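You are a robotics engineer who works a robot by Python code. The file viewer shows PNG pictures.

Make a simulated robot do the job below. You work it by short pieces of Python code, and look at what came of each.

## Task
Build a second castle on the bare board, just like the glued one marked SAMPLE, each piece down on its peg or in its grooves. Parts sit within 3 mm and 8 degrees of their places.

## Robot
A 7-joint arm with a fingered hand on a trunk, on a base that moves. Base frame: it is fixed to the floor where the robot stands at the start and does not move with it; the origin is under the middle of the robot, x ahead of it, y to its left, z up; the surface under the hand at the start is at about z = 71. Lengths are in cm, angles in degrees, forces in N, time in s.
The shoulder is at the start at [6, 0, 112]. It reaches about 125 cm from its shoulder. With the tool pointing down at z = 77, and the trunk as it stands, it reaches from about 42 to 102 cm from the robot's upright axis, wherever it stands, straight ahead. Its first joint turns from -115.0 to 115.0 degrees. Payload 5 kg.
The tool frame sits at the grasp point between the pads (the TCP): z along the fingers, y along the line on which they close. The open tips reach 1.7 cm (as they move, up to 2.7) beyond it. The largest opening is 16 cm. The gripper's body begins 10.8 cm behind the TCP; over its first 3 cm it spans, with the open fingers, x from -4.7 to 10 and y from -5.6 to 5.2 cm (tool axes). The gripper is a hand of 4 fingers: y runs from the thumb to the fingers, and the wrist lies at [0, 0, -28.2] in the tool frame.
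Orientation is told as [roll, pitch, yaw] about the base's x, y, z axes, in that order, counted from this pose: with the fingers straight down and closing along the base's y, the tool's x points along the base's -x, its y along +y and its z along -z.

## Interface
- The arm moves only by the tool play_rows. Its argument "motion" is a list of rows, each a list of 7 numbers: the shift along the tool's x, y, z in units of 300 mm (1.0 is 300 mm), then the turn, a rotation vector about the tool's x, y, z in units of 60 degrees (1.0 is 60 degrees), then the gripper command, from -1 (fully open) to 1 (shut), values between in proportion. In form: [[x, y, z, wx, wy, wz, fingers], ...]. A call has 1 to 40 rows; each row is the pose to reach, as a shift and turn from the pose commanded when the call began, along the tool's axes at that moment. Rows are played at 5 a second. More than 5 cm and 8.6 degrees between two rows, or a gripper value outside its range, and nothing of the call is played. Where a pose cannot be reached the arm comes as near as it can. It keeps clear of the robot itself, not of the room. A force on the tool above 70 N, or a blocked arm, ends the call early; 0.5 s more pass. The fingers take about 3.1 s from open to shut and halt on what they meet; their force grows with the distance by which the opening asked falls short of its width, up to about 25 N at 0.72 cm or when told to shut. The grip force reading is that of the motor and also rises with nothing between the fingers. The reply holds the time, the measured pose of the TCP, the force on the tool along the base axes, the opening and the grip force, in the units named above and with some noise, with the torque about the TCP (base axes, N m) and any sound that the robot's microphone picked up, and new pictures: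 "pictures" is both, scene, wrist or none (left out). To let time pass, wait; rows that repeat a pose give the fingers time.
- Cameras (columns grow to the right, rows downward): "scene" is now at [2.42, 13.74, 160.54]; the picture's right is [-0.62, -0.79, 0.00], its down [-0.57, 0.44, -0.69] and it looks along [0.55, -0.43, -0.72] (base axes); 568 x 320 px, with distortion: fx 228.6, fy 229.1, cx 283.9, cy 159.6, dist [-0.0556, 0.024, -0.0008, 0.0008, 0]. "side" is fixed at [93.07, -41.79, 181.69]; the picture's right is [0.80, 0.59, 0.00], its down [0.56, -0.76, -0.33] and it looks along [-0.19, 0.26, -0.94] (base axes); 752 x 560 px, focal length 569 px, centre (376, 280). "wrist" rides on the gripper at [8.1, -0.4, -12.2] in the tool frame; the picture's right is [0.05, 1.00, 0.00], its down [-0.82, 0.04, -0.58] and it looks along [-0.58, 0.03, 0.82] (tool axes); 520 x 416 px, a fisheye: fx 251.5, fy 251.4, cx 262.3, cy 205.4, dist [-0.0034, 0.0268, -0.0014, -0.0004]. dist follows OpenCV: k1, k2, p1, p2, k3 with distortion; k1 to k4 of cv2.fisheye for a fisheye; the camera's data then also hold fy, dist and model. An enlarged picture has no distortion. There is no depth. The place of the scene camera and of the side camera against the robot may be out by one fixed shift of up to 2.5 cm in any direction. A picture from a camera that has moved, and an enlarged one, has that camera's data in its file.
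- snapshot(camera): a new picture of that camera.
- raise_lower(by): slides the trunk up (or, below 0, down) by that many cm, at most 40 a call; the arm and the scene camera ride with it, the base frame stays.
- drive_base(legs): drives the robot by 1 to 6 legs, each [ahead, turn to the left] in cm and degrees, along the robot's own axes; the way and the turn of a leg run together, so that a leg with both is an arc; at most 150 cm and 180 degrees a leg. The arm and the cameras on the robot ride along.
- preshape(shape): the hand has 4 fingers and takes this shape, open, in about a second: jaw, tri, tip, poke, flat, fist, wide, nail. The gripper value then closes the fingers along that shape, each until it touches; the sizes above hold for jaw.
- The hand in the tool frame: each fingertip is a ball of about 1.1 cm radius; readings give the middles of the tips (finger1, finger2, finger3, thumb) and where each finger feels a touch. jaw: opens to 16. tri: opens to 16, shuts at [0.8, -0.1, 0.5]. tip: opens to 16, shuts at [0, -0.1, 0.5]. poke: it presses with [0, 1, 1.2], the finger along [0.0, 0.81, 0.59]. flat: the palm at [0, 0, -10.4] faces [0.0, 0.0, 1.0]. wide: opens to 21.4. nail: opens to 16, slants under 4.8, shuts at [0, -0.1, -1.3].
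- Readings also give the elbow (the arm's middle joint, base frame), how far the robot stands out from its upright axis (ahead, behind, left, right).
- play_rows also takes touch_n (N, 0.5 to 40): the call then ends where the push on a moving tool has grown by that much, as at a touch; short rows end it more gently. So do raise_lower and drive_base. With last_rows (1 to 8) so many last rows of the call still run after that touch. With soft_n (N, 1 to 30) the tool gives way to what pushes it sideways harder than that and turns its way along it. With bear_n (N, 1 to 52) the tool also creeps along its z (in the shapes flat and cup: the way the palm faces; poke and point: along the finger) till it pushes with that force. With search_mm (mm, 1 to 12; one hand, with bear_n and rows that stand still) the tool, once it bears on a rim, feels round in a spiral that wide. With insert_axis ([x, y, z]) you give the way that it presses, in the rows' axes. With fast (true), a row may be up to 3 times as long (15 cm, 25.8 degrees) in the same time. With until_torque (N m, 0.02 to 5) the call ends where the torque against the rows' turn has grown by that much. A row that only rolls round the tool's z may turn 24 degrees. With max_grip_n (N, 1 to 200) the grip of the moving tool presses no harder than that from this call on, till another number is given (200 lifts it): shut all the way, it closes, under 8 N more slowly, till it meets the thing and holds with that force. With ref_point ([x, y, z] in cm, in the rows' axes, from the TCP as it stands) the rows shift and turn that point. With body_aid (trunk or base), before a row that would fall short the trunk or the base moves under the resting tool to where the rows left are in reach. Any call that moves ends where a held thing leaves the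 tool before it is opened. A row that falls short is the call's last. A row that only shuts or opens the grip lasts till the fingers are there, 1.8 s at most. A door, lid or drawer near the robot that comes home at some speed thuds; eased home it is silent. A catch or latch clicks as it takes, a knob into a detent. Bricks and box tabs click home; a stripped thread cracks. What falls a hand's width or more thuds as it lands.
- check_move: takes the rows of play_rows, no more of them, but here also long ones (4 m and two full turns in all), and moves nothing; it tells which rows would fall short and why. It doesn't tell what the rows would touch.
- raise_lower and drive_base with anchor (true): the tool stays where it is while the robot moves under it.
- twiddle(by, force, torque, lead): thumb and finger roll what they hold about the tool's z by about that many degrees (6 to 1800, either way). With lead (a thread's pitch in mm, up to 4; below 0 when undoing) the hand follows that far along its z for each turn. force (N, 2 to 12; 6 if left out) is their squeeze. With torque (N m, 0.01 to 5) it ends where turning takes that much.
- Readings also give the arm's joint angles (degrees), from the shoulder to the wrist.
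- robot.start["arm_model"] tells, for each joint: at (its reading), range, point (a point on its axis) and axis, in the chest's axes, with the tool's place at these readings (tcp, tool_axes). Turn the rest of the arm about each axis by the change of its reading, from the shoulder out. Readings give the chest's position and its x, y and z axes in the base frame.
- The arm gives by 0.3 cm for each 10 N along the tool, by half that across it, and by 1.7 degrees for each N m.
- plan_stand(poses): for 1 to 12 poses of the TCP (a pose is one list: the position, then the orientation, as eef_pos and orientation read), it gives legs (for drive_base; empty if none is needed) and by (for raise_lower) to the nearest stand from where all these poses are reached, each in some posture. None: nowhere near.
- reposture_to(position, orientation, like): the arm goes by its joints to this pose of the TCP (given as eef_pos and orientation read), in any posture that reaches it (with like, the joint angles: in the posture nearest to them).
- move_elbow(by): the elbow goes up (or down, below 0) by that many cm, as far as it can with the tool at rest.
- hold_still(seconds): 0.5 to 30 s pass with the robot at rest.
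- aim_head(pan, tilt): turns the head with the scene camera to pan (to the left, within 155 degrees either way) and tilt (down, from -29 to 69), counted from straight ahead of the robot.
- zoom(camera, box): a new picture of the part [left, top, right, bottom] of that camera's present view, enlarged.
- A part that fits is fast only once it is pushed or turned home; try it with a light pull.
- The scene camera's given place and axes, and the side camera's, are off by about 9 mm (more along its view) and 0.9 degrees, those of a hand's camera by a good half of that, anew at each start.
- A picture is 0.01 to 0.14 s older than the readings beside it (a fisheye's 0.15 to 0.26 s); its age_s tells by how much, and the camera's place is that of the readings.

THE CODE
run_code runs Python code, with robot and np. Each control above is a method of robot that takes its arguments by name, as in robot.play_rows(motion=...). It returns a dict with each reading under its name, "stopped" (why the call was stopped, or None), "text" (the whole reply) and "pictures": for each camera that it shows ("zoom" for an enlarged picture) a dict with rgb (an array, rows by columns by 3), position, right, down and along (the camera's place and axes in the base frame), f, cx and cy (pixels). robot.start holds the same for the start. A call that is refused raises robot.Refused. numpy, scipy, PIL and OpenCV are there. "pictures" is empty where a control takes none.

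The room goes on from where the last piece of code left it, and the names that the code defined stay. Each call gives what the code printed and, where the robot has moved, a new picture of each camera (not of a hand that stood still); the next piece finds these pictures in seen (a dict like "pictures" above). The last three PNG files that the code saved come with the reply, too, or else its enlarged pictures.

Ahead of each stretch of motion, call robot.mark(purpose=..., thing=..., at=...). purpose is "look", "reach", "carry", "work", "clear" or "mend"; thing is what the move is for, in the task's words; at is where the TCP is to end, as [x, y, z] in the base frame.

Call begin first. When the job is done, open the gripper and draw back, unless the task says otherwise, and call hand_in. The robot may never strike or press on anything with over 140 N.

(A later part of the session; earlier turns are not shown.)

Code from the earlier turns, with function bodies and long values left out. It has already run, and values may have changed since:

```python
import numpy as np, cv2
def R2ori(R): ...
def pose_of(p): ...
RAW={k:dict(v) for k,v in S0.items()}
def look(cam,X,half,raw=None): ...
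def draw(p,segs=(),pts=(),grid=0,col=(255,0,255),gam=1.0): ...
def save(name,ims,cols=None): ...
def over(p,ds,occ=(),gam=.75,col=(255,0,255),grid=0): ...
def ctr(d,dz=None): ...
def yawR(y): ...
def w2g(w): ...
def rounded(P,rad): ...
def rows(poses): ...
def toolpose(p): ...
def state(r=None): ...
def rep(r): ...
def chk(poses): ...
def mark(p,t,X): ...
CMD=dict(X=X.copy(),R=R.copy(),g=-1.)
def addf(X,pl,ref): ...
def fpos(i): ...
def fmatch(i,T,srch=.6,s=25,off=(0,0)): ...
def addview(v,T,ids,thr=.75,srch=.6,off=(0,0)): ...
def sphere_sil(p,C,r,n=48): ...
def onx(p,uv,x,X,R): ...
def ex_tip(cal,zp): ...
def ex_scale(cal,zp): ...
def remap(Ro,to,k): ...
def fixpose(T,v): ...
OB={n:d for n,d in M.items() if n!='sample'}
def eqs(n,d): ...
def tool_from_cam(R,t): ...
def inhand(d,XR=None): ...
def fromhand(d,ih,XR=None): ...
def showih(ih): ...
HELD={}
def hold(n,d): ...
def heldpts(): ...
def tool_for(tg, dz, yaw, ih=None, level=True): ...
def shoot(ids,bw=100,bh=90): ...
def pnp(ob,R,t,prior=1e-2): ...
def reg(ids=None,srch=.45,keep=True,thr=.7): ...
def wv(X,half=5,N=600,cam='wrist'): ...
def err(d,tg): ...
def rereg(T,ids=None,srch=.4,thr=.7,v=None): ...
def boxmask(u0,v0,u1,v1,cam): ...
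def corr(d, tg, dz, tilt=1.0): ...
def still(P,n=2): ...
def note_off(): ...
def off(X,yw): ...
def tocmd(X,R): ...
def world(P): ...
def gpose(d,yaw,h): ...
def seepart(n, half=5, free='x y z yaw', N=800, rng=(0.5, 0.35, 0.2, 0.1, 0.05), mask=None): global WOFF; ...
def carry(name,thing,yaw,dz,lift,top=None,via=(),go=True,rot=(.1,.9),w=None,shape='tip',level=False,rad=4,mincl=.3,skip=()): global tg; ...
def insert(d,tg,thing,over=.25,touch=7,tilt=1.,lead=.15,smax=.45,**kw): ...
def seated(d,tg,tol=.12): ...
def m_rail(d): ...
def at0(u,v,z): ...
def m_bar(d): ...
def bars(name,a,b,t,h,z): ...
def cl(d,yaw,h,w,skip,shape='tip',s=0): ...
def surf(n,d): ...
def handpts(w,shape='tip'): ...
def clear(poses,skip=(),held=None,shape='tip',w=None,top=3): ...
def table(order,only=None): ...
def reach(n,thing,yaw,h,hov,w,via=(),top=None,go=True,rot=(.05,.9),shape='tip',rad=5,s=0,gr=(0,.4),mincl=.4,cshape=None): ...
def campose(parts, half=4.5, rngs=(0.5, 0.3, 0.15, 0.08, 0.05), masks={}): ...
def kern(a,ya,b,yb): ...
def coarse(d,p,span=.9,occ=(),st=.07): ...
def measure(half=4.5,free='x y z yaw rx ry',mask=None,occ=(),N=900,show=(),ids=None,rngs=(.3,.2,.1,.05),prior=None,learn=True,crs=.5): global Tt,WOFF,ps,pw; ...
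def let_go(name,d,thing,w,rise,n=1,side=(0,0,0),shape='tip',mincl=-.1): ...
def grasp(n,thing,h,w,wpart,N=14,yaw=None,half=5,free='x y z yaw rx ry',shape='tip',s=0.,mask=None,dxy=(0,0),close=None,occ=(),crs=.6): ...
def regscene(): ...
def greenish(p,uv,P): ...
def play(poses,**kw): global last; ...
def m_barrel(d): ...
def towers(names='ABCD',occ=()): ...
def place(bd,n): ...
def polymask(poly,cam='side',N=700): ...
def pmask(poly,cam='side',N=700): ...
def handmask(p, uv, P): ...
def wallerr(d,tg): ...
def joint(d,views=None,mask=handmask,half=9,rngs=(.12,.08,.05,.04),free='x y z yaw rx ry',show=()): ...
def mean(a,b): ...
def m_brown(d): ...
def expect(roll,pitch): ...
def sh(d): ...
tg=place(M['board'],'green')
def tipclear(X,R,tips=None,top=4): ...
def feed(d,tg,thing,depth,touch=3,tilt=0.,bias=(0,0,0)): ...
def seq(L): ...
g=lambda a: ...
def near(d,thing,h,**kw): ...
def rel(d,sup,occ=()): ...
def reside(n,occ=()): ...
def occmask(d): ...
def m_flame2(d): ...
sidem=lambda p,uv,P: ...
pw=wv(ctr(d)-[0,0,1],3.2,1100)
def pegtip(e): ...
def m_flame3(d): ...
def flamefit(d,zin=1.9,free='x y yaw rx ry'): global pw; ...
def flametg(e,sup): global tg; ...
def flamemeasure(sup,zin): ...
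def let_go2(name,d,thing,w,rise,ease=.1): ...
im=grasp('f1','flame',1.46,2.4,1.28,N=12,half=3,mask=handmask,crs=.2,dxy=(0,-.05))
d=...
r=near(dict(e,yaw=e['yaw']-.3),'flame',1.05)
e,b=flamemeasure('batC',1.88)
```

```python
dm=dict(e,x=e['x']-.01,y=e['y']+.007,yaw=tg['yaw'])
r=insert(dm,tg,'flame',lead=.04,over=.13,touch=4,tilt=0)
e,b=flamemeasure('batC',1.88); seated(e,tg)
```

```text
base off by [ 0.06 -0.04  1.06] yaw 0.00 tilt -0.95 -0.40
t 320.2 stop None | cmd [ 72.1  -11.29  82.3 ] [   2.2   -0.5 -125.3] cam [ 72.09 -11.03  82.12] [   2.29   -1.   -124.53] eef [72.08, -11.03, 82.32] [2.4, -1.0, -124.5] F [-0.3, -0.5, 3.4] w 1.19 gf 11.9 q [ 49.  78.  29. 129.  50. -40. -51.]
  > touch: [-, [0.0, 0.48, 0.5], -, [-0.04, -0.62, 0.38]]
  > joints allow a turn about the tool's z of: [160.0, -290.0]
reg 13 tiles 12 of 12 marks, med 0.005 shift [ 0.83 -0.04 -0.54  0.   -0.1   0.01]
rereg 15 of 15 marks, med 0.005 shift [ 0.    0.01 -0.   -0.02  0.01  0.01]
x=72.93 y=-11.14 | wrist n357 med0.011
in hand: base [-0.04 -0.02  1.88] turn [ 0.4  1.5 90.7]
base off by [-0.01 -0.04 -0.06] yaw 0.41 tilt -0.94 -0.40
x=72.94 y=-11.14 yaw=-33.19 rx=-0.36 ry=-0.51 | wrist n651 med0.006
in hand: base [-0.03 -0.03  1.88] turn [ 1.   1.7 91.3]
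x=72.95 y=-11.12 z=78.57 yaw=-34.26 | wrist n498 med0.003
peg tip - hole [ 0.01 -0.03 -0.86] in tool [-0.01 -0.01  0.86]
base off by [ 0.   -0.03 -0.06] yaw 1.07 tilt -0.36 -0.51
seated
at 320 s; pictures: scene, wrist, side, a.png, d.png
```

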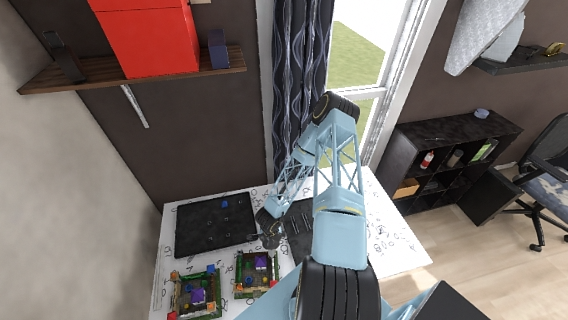

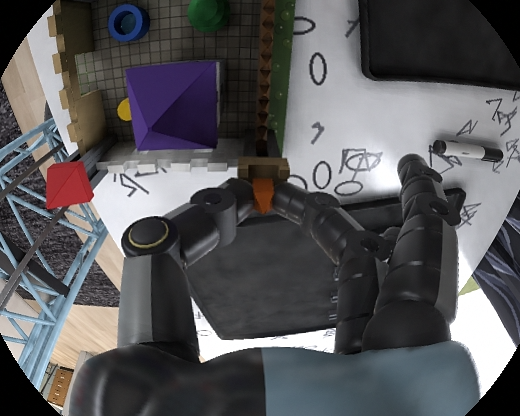

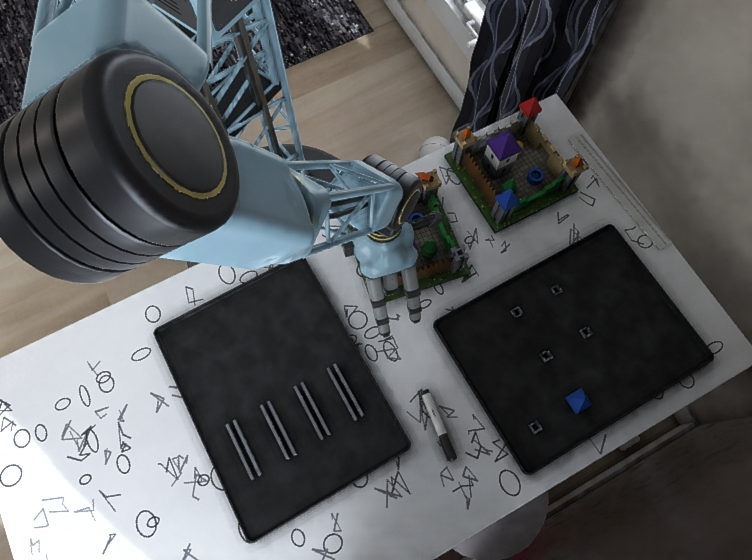

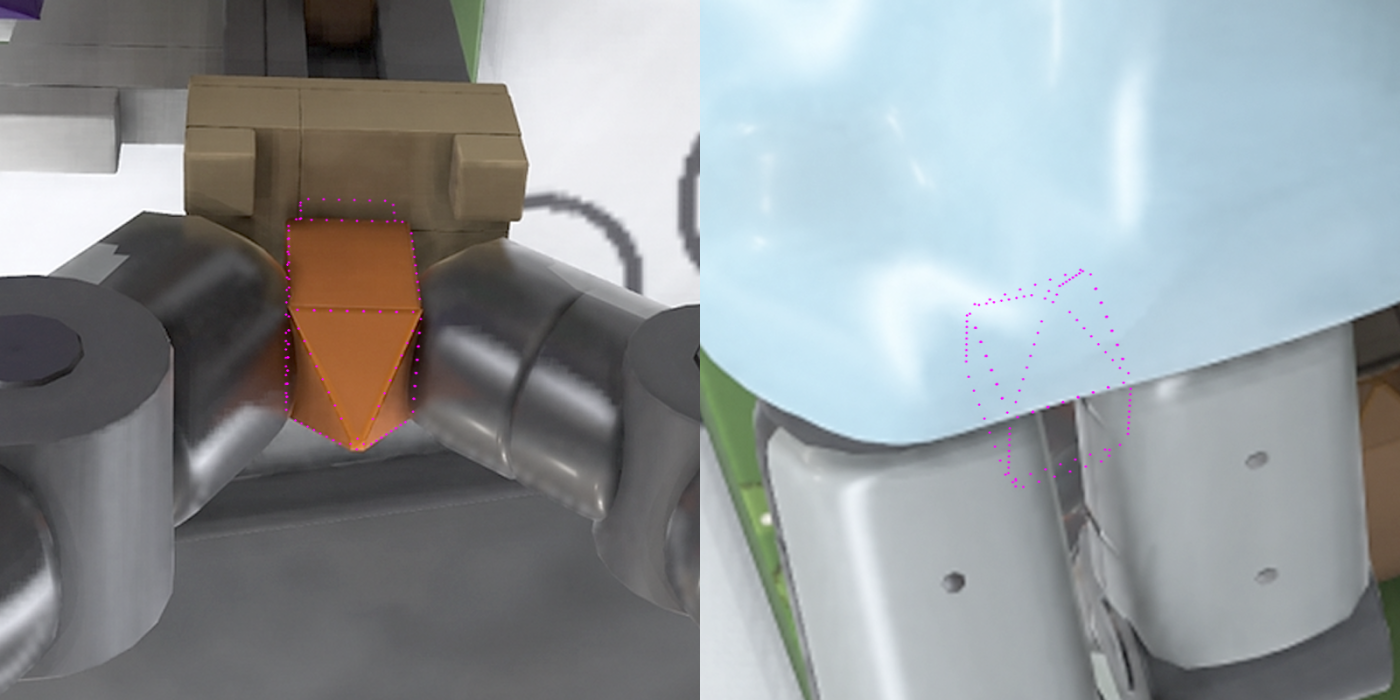

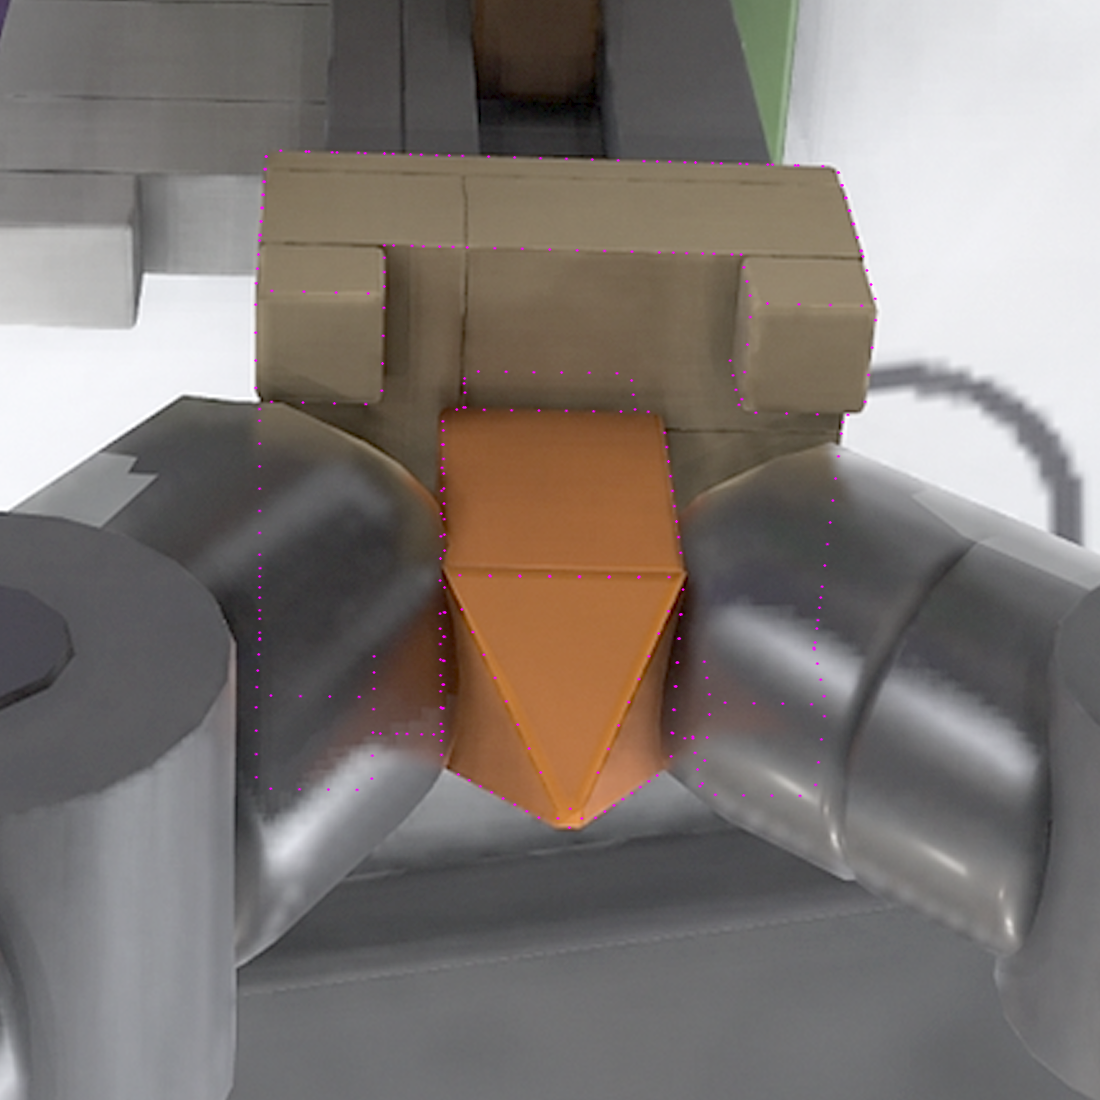

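```python
r=let_go2('fC',dict(e,m_=m_flame2,x=72.95,y=-11.12,z=OB['batC']['z']+OB['batC']['e'],rx=0,ry=0,zc=0),'flame',2.6,3.6)
r=reach('blue','blue roof',-113.6,.62,3.8,4.9,via=[CMD['X']+[2.5,0,1.2]],top=83,gr=(.2,.7),rot=(.12,.88),rad=4.5)
if r:
    im,e=seepart('blue',half=4.5,free='x y z yaw',N=900,mask=handmask); save('a',[im])
```

```text
clear [('fC', 0.57), ('batC', 0.67), ('C', 2.21)] every row is in reach
t 321.5 stop None | cmd [ 72.1  -11.29  86.  ] [   2.2   -0.5 -125.3] cam [ 72.13 -10.97  85.83] [   2.42   -0.94 -124.55] eef [72.22, -10.93, 85.86] [2.5, -0.9, -124.5] F [-0.3, -0.7, 0.2] w 2.64 gf 0.1 q [ 49.  73.  31. 132.  53. -39. -52.]
  > joints allow a turn about the tool's z of: [180.0, -290.0]
17 every row is in reach [('fC', 1.69), ('blue', 2.08), ('rimF2_1', 3.39)] at grasp [('tray', 0.21), ('rimF2_1', 0.84), ('rimF2_2', 1.48)]
t 325.0 stop None | cmd [114.85  -6.99  77.51] [   0.     0.  -113.6] cam [114.94  -6.3   77.21] [  -0.11   -0.71 -112.92] eef [114.75, -6.37, 77.06] [0.0, -0.6, -113.0] F [0.4, -0.5, -0.3] w 4.65 gf 0.1 q [  26.   96.   45.   58.  112.  -50. -130.]
  > mean force: [-0.26, -0.06, -0.5]
  > joints allow a turn about the tool's z of: [320.0, -40.0]
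x=115.71 y=-6.99 z=71.84 yaw=-23.98 | wrist n240 med0.005
shift [-0.06  0.33 -0.11] yaw 0.38
offset [ 0.84  0.62 -1.03] turn [-0.61  0.38  0.68]
at 325 s; pictures: scene, wrist, side, a.png
```

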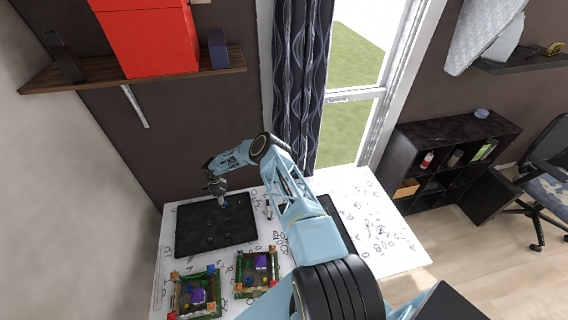

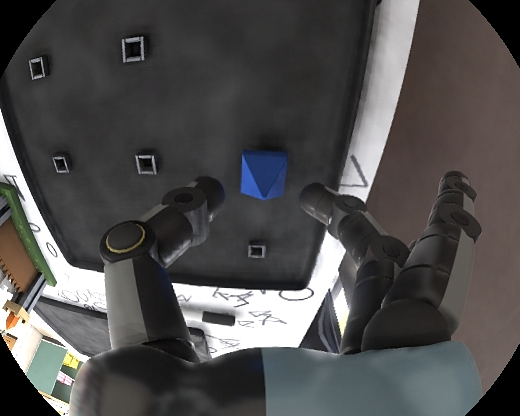

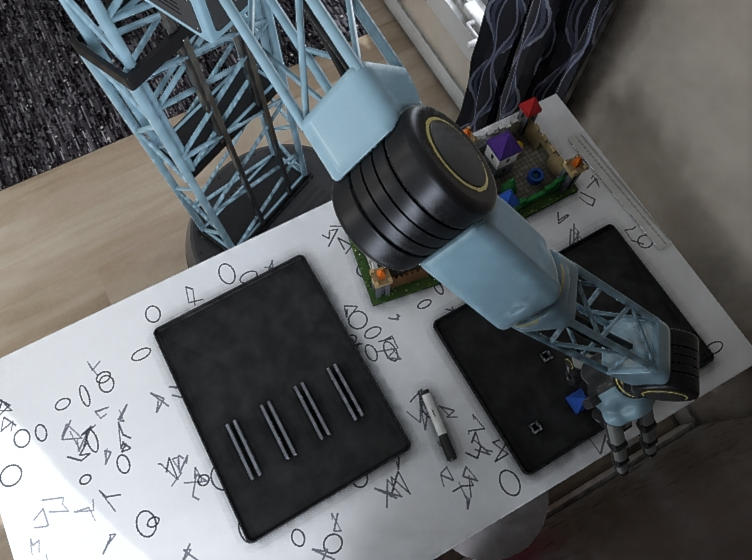

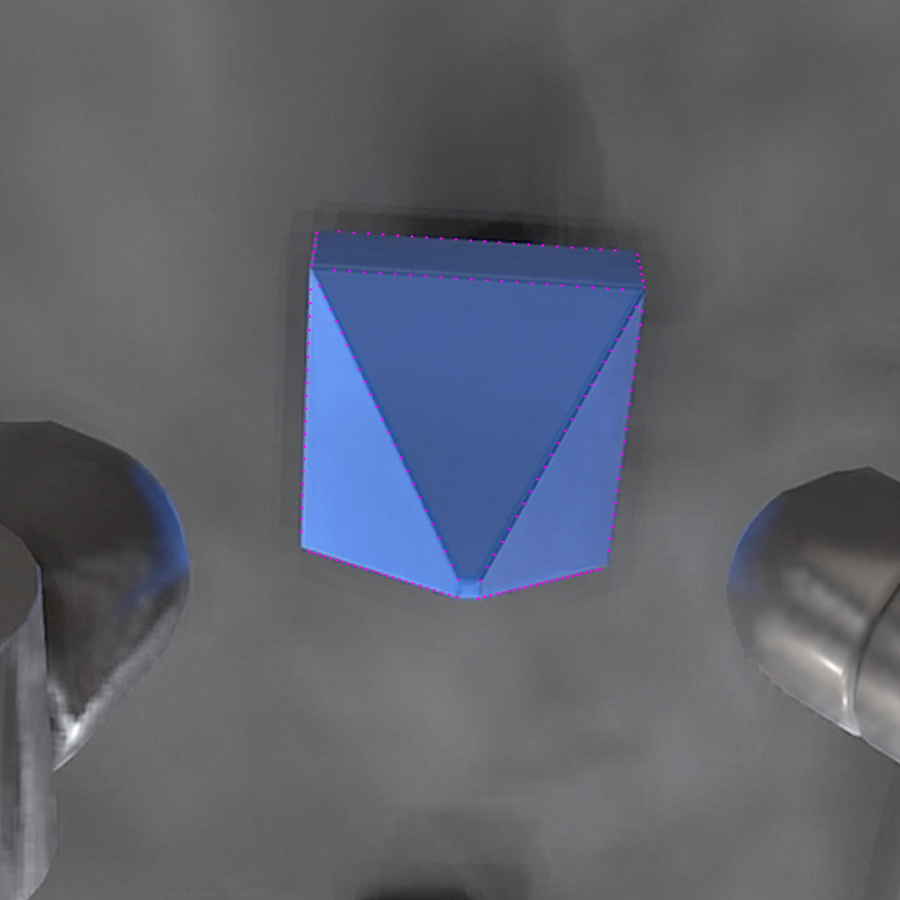

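```python
im=grasp('blue','blue roof',.62,4.5,3.38,N=14,half=4,mask=handmask,crs=.4,dxy=(0,-.08))
save('a',[im])
HELD['d'].update(peg=.85,pegw=1.0)
carry('blue','blue roof',-124,1.45,7.5,top=84.8,level=True,go=False,w=3.38,rot=(.15,.9),rad=3.5,skip=['hold_blue'])
```

```text
way down [('tray', 0.21), ('blue', 0.48), ('rimF2_1', 1.1)]
t 327.5 stop None | cmd [114.83  -7.29  73.83] [   0.     0.  -114.3] cam [114.87  -6.58  73.49] [  -0.1    -0.7  -113.47] eef [114.8, -6.79, 73.42] [0.0, -0.6, -113.4] F [-0.4, -0.8, -0.2] w 3.21 gf 13.7 q [  24.   99.   45.   53.  112.  -50. -132.]
  > mean force: [-0.04, 0.23, 0.19]
  > touch: [-, [0.0, 1.62, 0.42], -, [-0.04, -1.72, 0.32]]
  > joints allow a turn about the tool's z of: [320.0, -40.0]
[[3.02, 11.16, -0.53], [-0.01, 2.47, 0.44], [-3.05, 11.32, -0.49], [-0.02, -2.83, 0.28]]
x=115.57 y=-6.62 z=71.72 yaw=-23.88 rx=0.39 ry=0.43 | wrist n239 med0.005
in hand: base [ 0.02 -0.12  1.08] turn [ 0.9  0.4 89.6]
15 every row is in reach [('B', 0.62), ('brown', 2.81), ('green', 3.01), ('tray', 3.4)] | seated [('B', 1.06), ('green', 1.88), ('brown', 3.23)]
NOT PLAYED
at 327 s; pictures: scene, wrist, side, a.png
```

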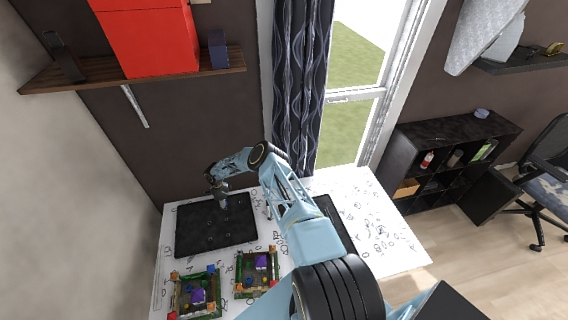

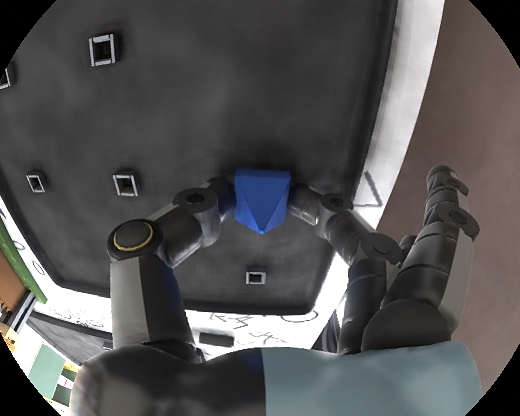

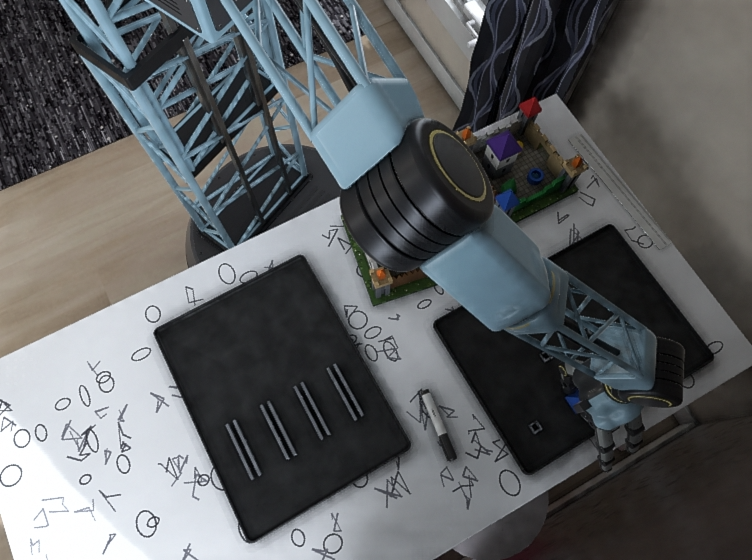

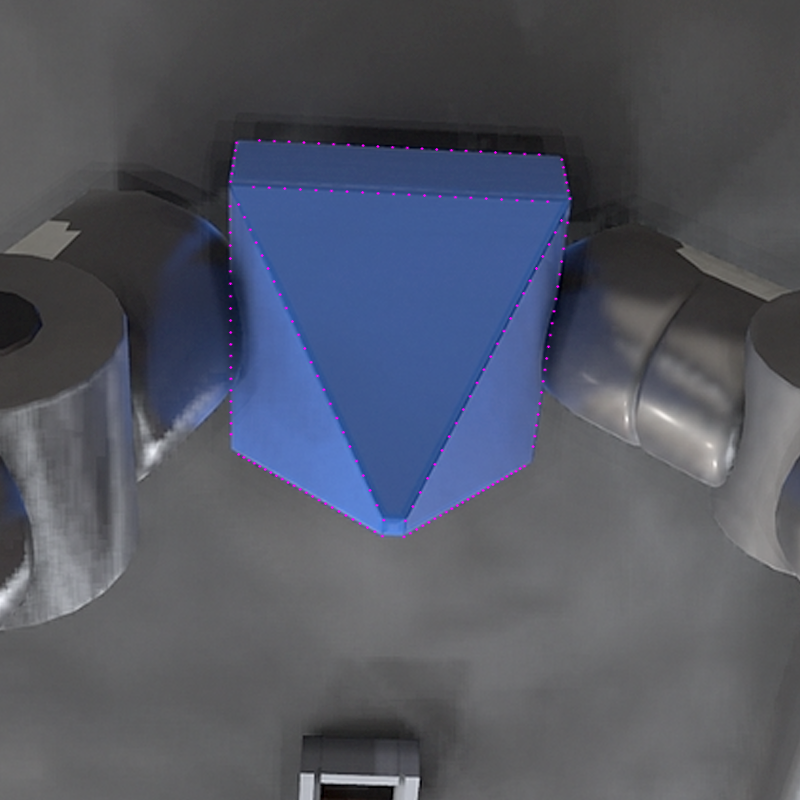

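```python
expect(.4,.6)
r=carry('blue','blue roof',-124,1.45,7.5,top=84.8,level=True,w=3.38,rot=(.15,.9),rad=3.5,skip=['hold_blue'])
if r:
    d1=measure(half=4.5,N=1000,crs=.4,mask=handmask,show=[OB['B']]); rel(d1,'B',[OB['green'],OB['brown']])
```

```text
in hand: base [ 0.02 -0.12  1.08] turn [ 0.4  0.6 89.6]
15 every row is in reach [('B', 0.62), ('brown', 2.81), ('green', 3.01), ('tray', 3.4)] | seated [('B', 1.06), ('green', 1.87), ('brown', 3.24)]
t 330.6 stop None | cmd [81.34  1.88 82.15] [   0.6   -0.4 -122.9] cam [81.28  2.31 81.93] [   0.59   -0.95 -122.22] eef [81.27, 2.1, 81.81] [0.7, -0.9, -122.2] F [-0.3, 0.7, 0.1] w 3.18 gf 14.4 q [ 26.  76.  30. 119.  68. -32. -51.]
  > mean force: [0.08, 0.14, -0.12]
  > touch: [-, [0.04, 1.62, 0.56], -, [-0.06, -1.79, 0.24]]
  > joints allow a turn about the tool's z of: [200.0, -310.0]
reg 11 tiles 11 of 11 marks, med 0.005 shift [ 0.75 -0.06 -0.74 -0.03 -0.03  0.02]
rereg 12 of 12 marks, med 0.007 shift [-0.   -0.    0.    0.01 -0.    0.  ]
offset [ 0.7   0.35 -0.96] turn [-0.48  0.26  0.72]
x=82.01 y=2.27 z=80.10 yaw=-32.31 rx=-0.01 ry=0.46 | wrist n492 med0.007
in hand: base [ 0.03 -0.06  1.1 ] turn [ 0.7  1.  89.9]
base off by [0.04 0.1  1.51] yaw 1.00 tilt -0.01 0.46
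wrist part [0.05 0.1 ] support [-0.01  0.  ] diff [0.06 0.1 ]
side part [0.13 0.15] support [-0.    0.03] diff [0.13 0.12]
at 331 s; pictures: scene, wrist, side, a.png
```

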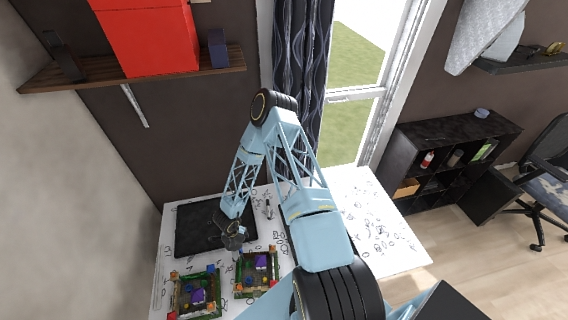

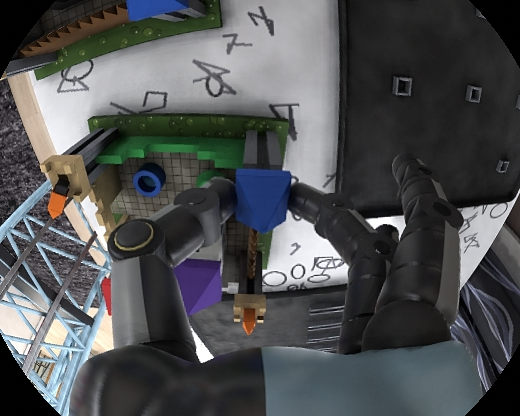

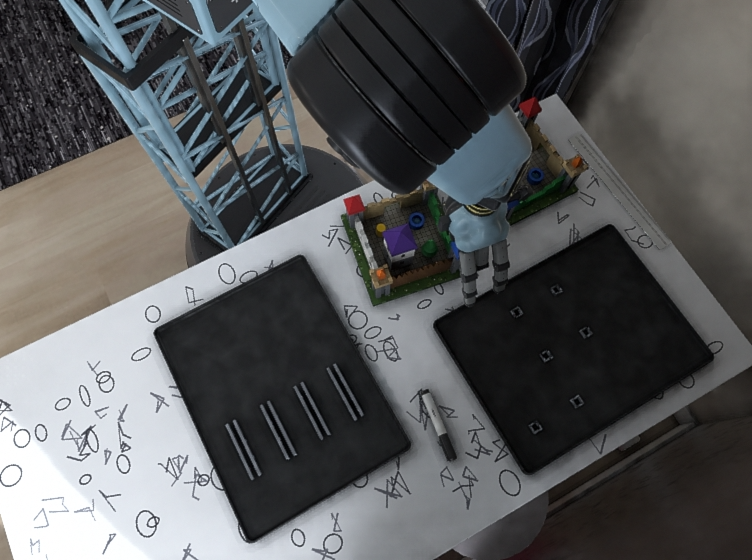

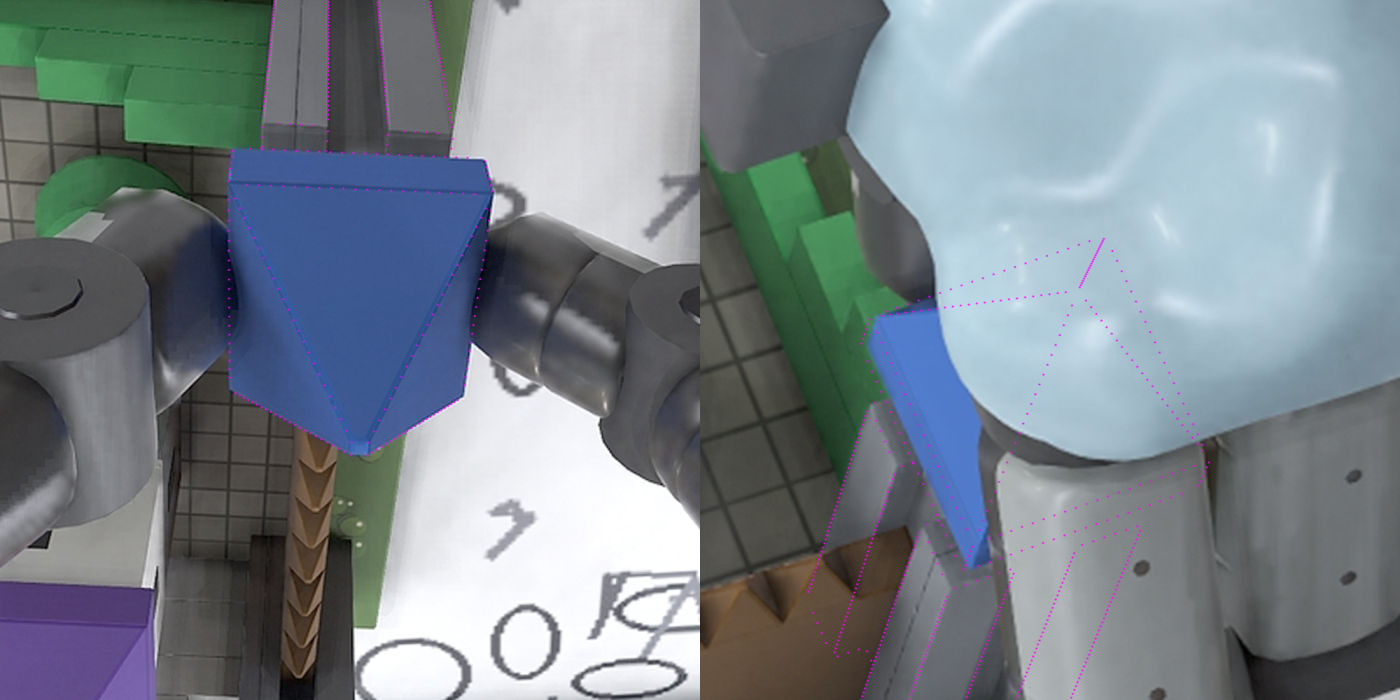

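```python
pa=wv(ctr(OB['fA']),3.5,900); pc=wv(ctr(OB['fC']),3.5,900); pcs=wv(ctr(OB['fC']),3.5,900,'side')
save('e',[over(pa,[OB['fA'],OB['batA']],occ=[OB['fA']],gam=.6),over(pc,[OB['fC'],OB['batC']],occ=[OB['fC']],gam=.6)])
```

```text
at 331 s; pictures: e.png
```

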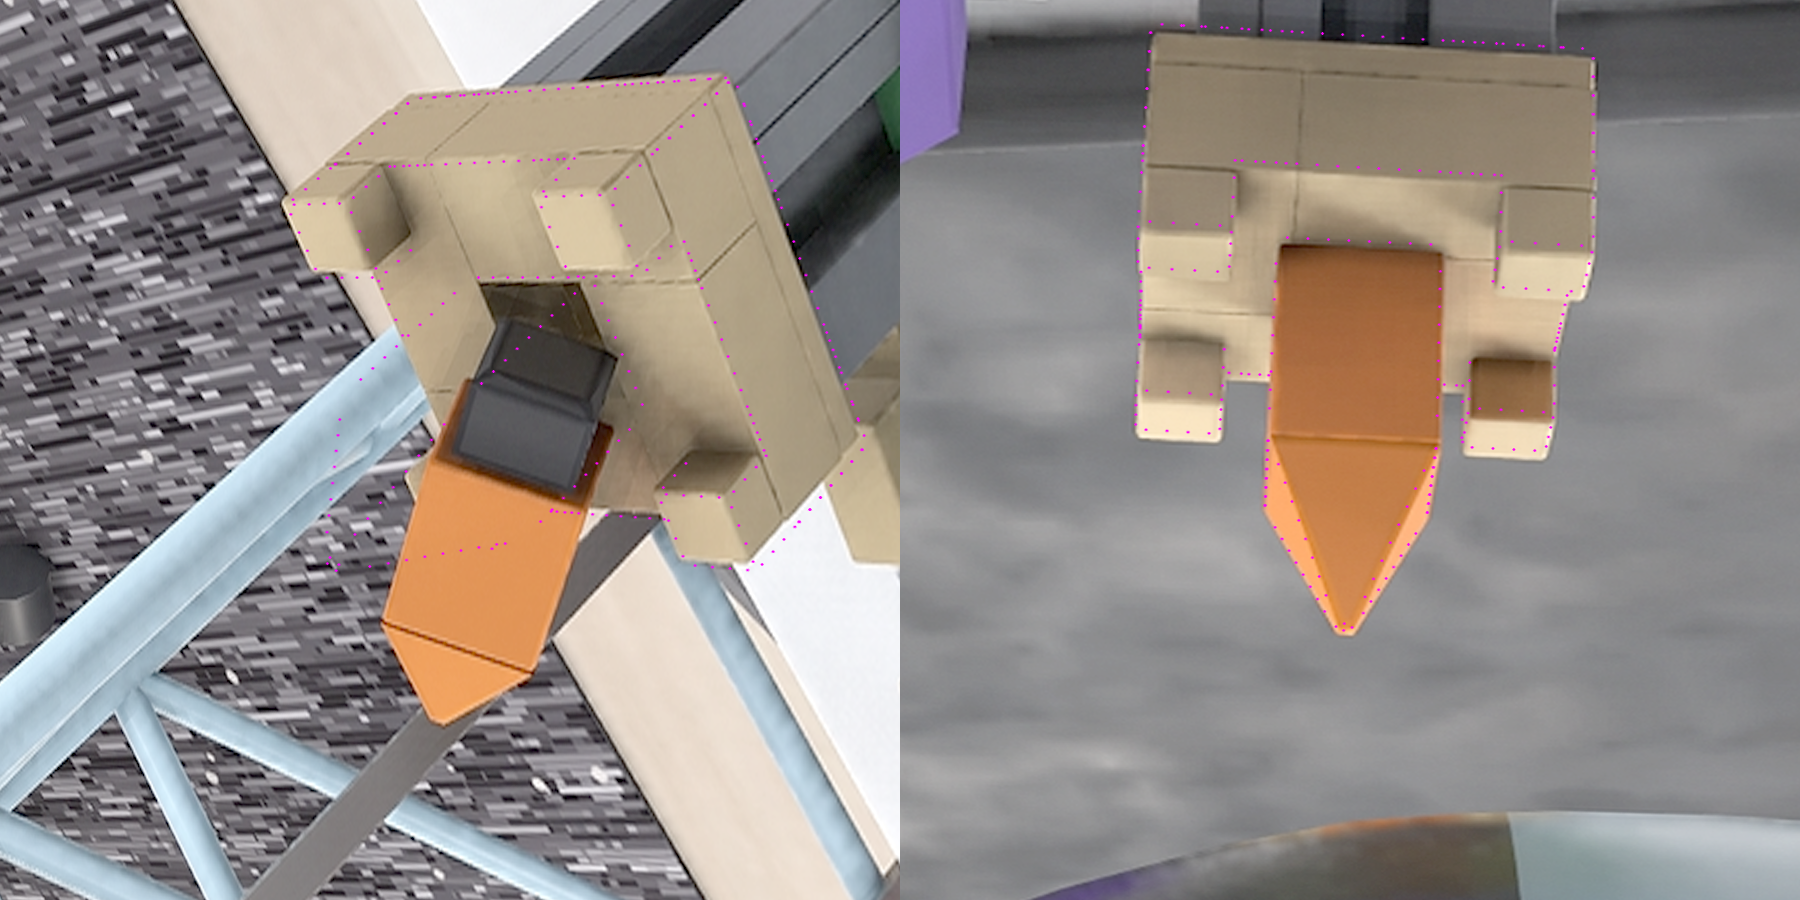

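```python
r=near(dict(d1,x=tg['x']+.09,y=tg['y']+.11),'blue roof',1.08)
d2=measure(half=4.5,N=1000,crs=.2,mask=handmask,show=[OB['B']],learn=False); rel(d2,'B',[OB['green'],OB['brown']])
FV=[wv(ctr(OB['fA']),3.5,900),pa]
```

```text
base off by [0.09 0.11 1.51] yaw 1.00 tilt -0.01 0.46
t 331.5 stop None | cmd [81.25  1.78 81.72] [   0.6   -0.4 -123.9] cam [81.22  1.99 81.46] [   0.7    -0.77 -123.19] eef [81.08, 2.04, 81.3] [0.7, -0.9, -123.2] F [0.9, -0.2, -0.7] w 3.18 gf 14.3 q [ 27.  76.  30. 119.  67. -33. -50.]
  > mean force: [0.34, -0.11, 0.01]
  > touch: [-, [0.0, 1.59, 0.55], -, [0.0, -1.78, 0.35]]
  > joints allow a turn about the tool's z of: [190.0, -310.0]
reg 12 tiles 11 of 11 marks, med 0.004 shift [ 0.83  0.16 -0.72 -0.09  0.14 -0.04]
rereg 12 of 12 marks, med 0.005 shift [ 0.   -0.    0.    0.    0.   -0.01]
x=81.99 y=2.18 z=79.68 yaw=-33.31 rx=0.20 ry=0.45 | wrist n488 med0.007
in hand: base [ 0.04 -0.06  1.09] turn [ 0.8  1.1 89.9]
base off by [0.02 0.01 1.09] yaw 0.01 tilt 0.20 0.45
wrist part [0.03 0.01] support [-0.01 -0.  ] diff [0.04 0.01]
side part [ 0.   -0.02] support [ 0.03 -0.02] diff [-0.02 -0.  ]
at 332 s; pictures: scene, wrist, side, a.png
```

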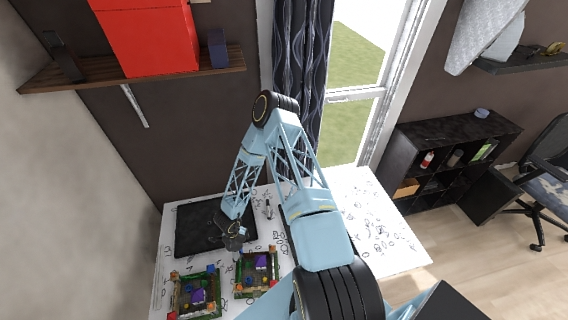

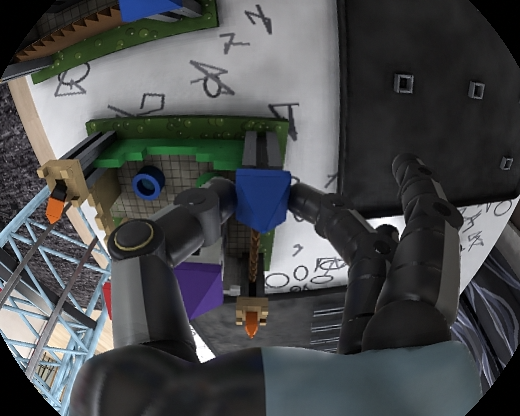

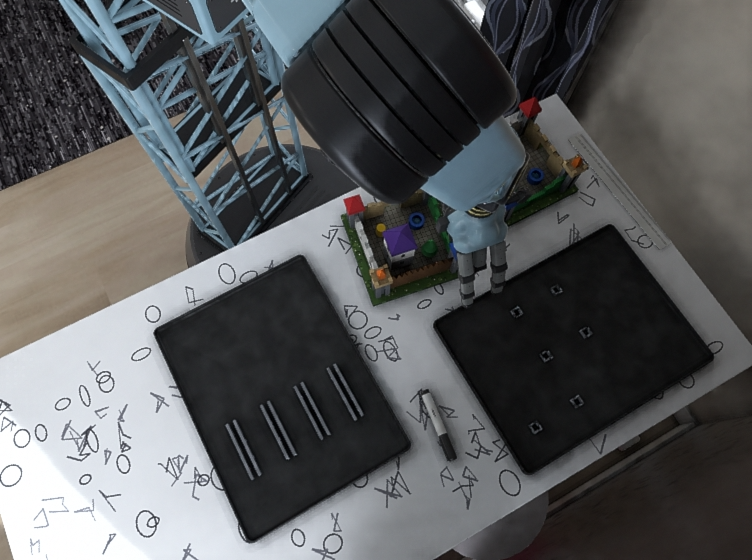

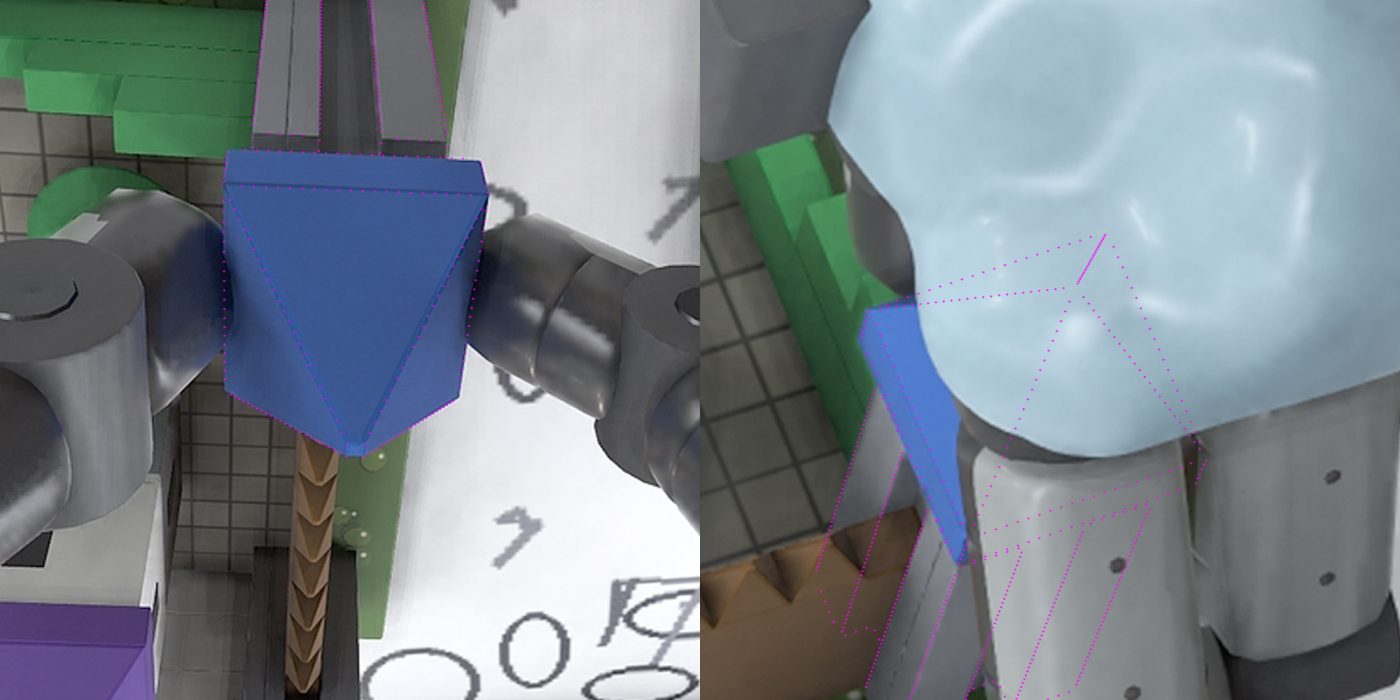

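```python
r=insert(dict(d2,x=d2['x']-.01,y=d2['y']-.005),tg,'blue roof',lead=.12,over=.16,touch=4,tilt=0)
d3=measure(half=4.5,N=1000,crs=.2,mask=handmask,show=[OB['B']],learn=False); seated(d3,tg)
FV.append(wv(ctr(OB['fA']),3.5,900))
```

```text
base off by [0.01 0.   1.09] yaw 0.01 tilt 0.20 0.45
t 333.6 stop stopped in row 8: the force on the tool changed by as much as was asked; the commanded pose now lies on the row's line, as far along as the tool got | cmd [81.24  1.77 80.48] [   0.6   -0.4 -123.9] cam [81.24  2.09 80.33] [   0.67   -1.   -123.15] eef [81.09, 2.04, 80.33] [0.7, -0.9, -123.2] F [0.0, -0.1, 0.7] w 3.16 gf 14.2 q [ 27.  78.  30. 118.  66. -33. -50.]
  > touch: [-, [-0.07, 1.64, 0.52], -, [-0.02, -1.77, 0.25]]
  > joints allow a turn about the tool's z of: [180.0, -310.0]
  > stopped in row 8: the force on the tool changed by as much as was asked; the commanded pose now lies on the row's line, as far along as the tool got
reg 14 tiles 10 of 10 marks, med 0.004 shift [ 0.7   0.04 -0.67  0.06 -0.02 -0.01]
rereg 11 of 11 marks, med 0.004 shift [ 0.   -0.01  0.    0.    0.   -0.  ]
x=81.92 y=2.17 z=78.57 yaw=-33.32 rx=0.70 ry=0.23 | wrist n489 med0.007
in hand: base [ 0.05 -0.06  1.07] turn [ 1.4  1.2 89.9]
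base off by [-0.04  0.01 -0.01] yaw -0.00 tilt 0.70 0.23
seated
at 334 s; pictures: scene, wrist, side, a.png
```

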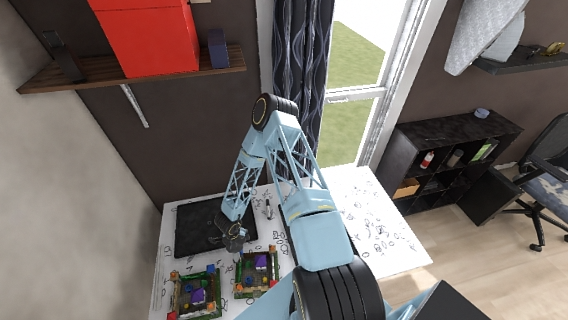

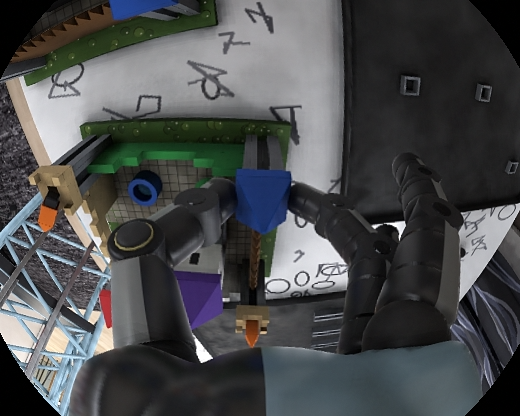

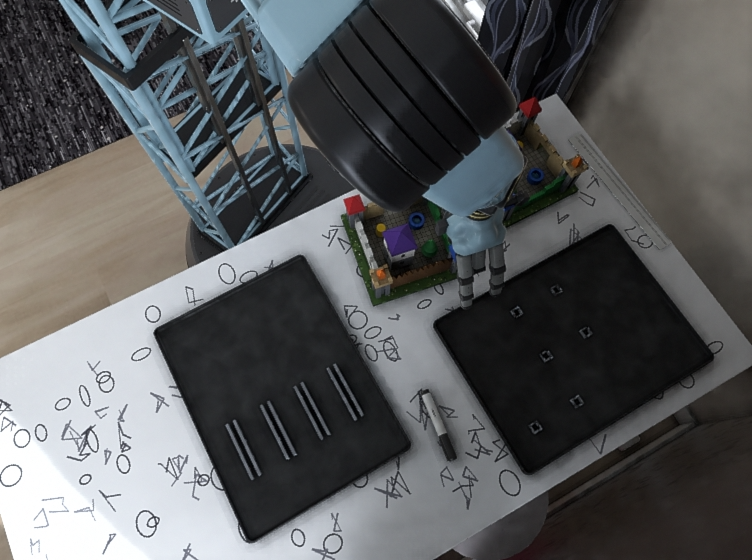

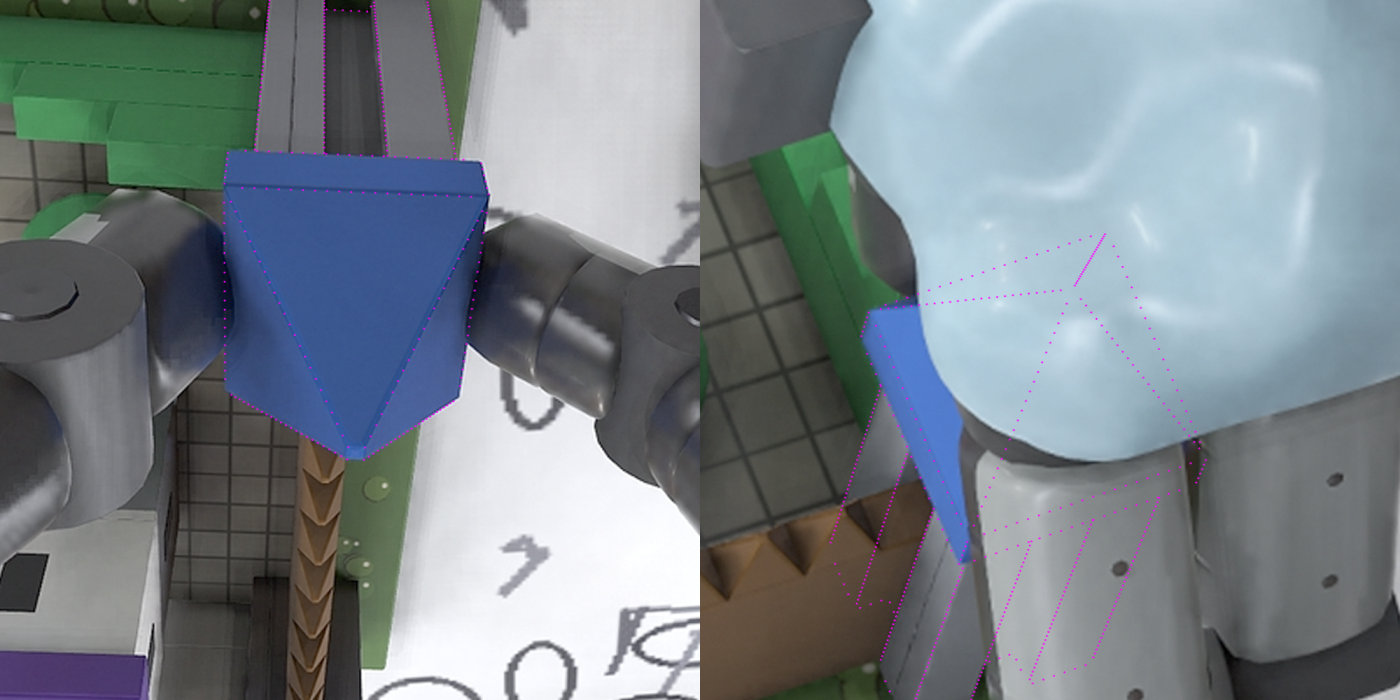

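```python
r=let_go('blue',dict(d3,z=tg['z'],rx=0,ry=0,zc=0),'blue roof',4.9,5.5)
raw=RAW['wrist']; Xr,Rr=tool_from_cam(*pose_of(raw)); WOFF=CMD['X']+off(CMD['X'],R2ori(CMD['R'])[2])-Xr
cA=np.array([68.0,10.8,80.9])
zs=look('scene',cA,5); print({k:v for k,v in zs.items() if k not in('rgb',)})
pv=wv(cA,3.5,900); sv=wv(cA,4,900,'scene')
save('e',[draw(pv,gam=.6),draw(sv,gam=.7)])
```

```text
clear [('blue', 0.83), ('B', 1.48), ('green', 2.81)] every row is in reach
t 335.9 stop None | cmd [81.24  1.77 85.98] [   0.6   -0.4 -123.9] cam [81.24  2.01 85.81] [   0.63   -0.86 -123.18] eef [81.06, 2.07, 85.72] [0.7, -0.8, -123.2] F [-0.1, -0.6, 0.5] w 5.08 gf 0.1 q [ 27.  71.  31. 123.  72. -32. -52.]
  > joints allow a turn about the tool's z of: [240.0, -310.0]
{'position': array([ 31.31,  13.75, 189.77]), 'right': array([-0.62, -0.79,  0.  ]), 'down': array([-0.57,  0.44, -0.69]), 'along': array([ 0.55, -0.43, -0.72]), 'f': 3027.0, 'cx': 903.8, 'cy': -1548.9, 'age_s': 0.041, 'cam': 'scene'}
at 336 s; pictures: scene, wrist, side, e.png
```

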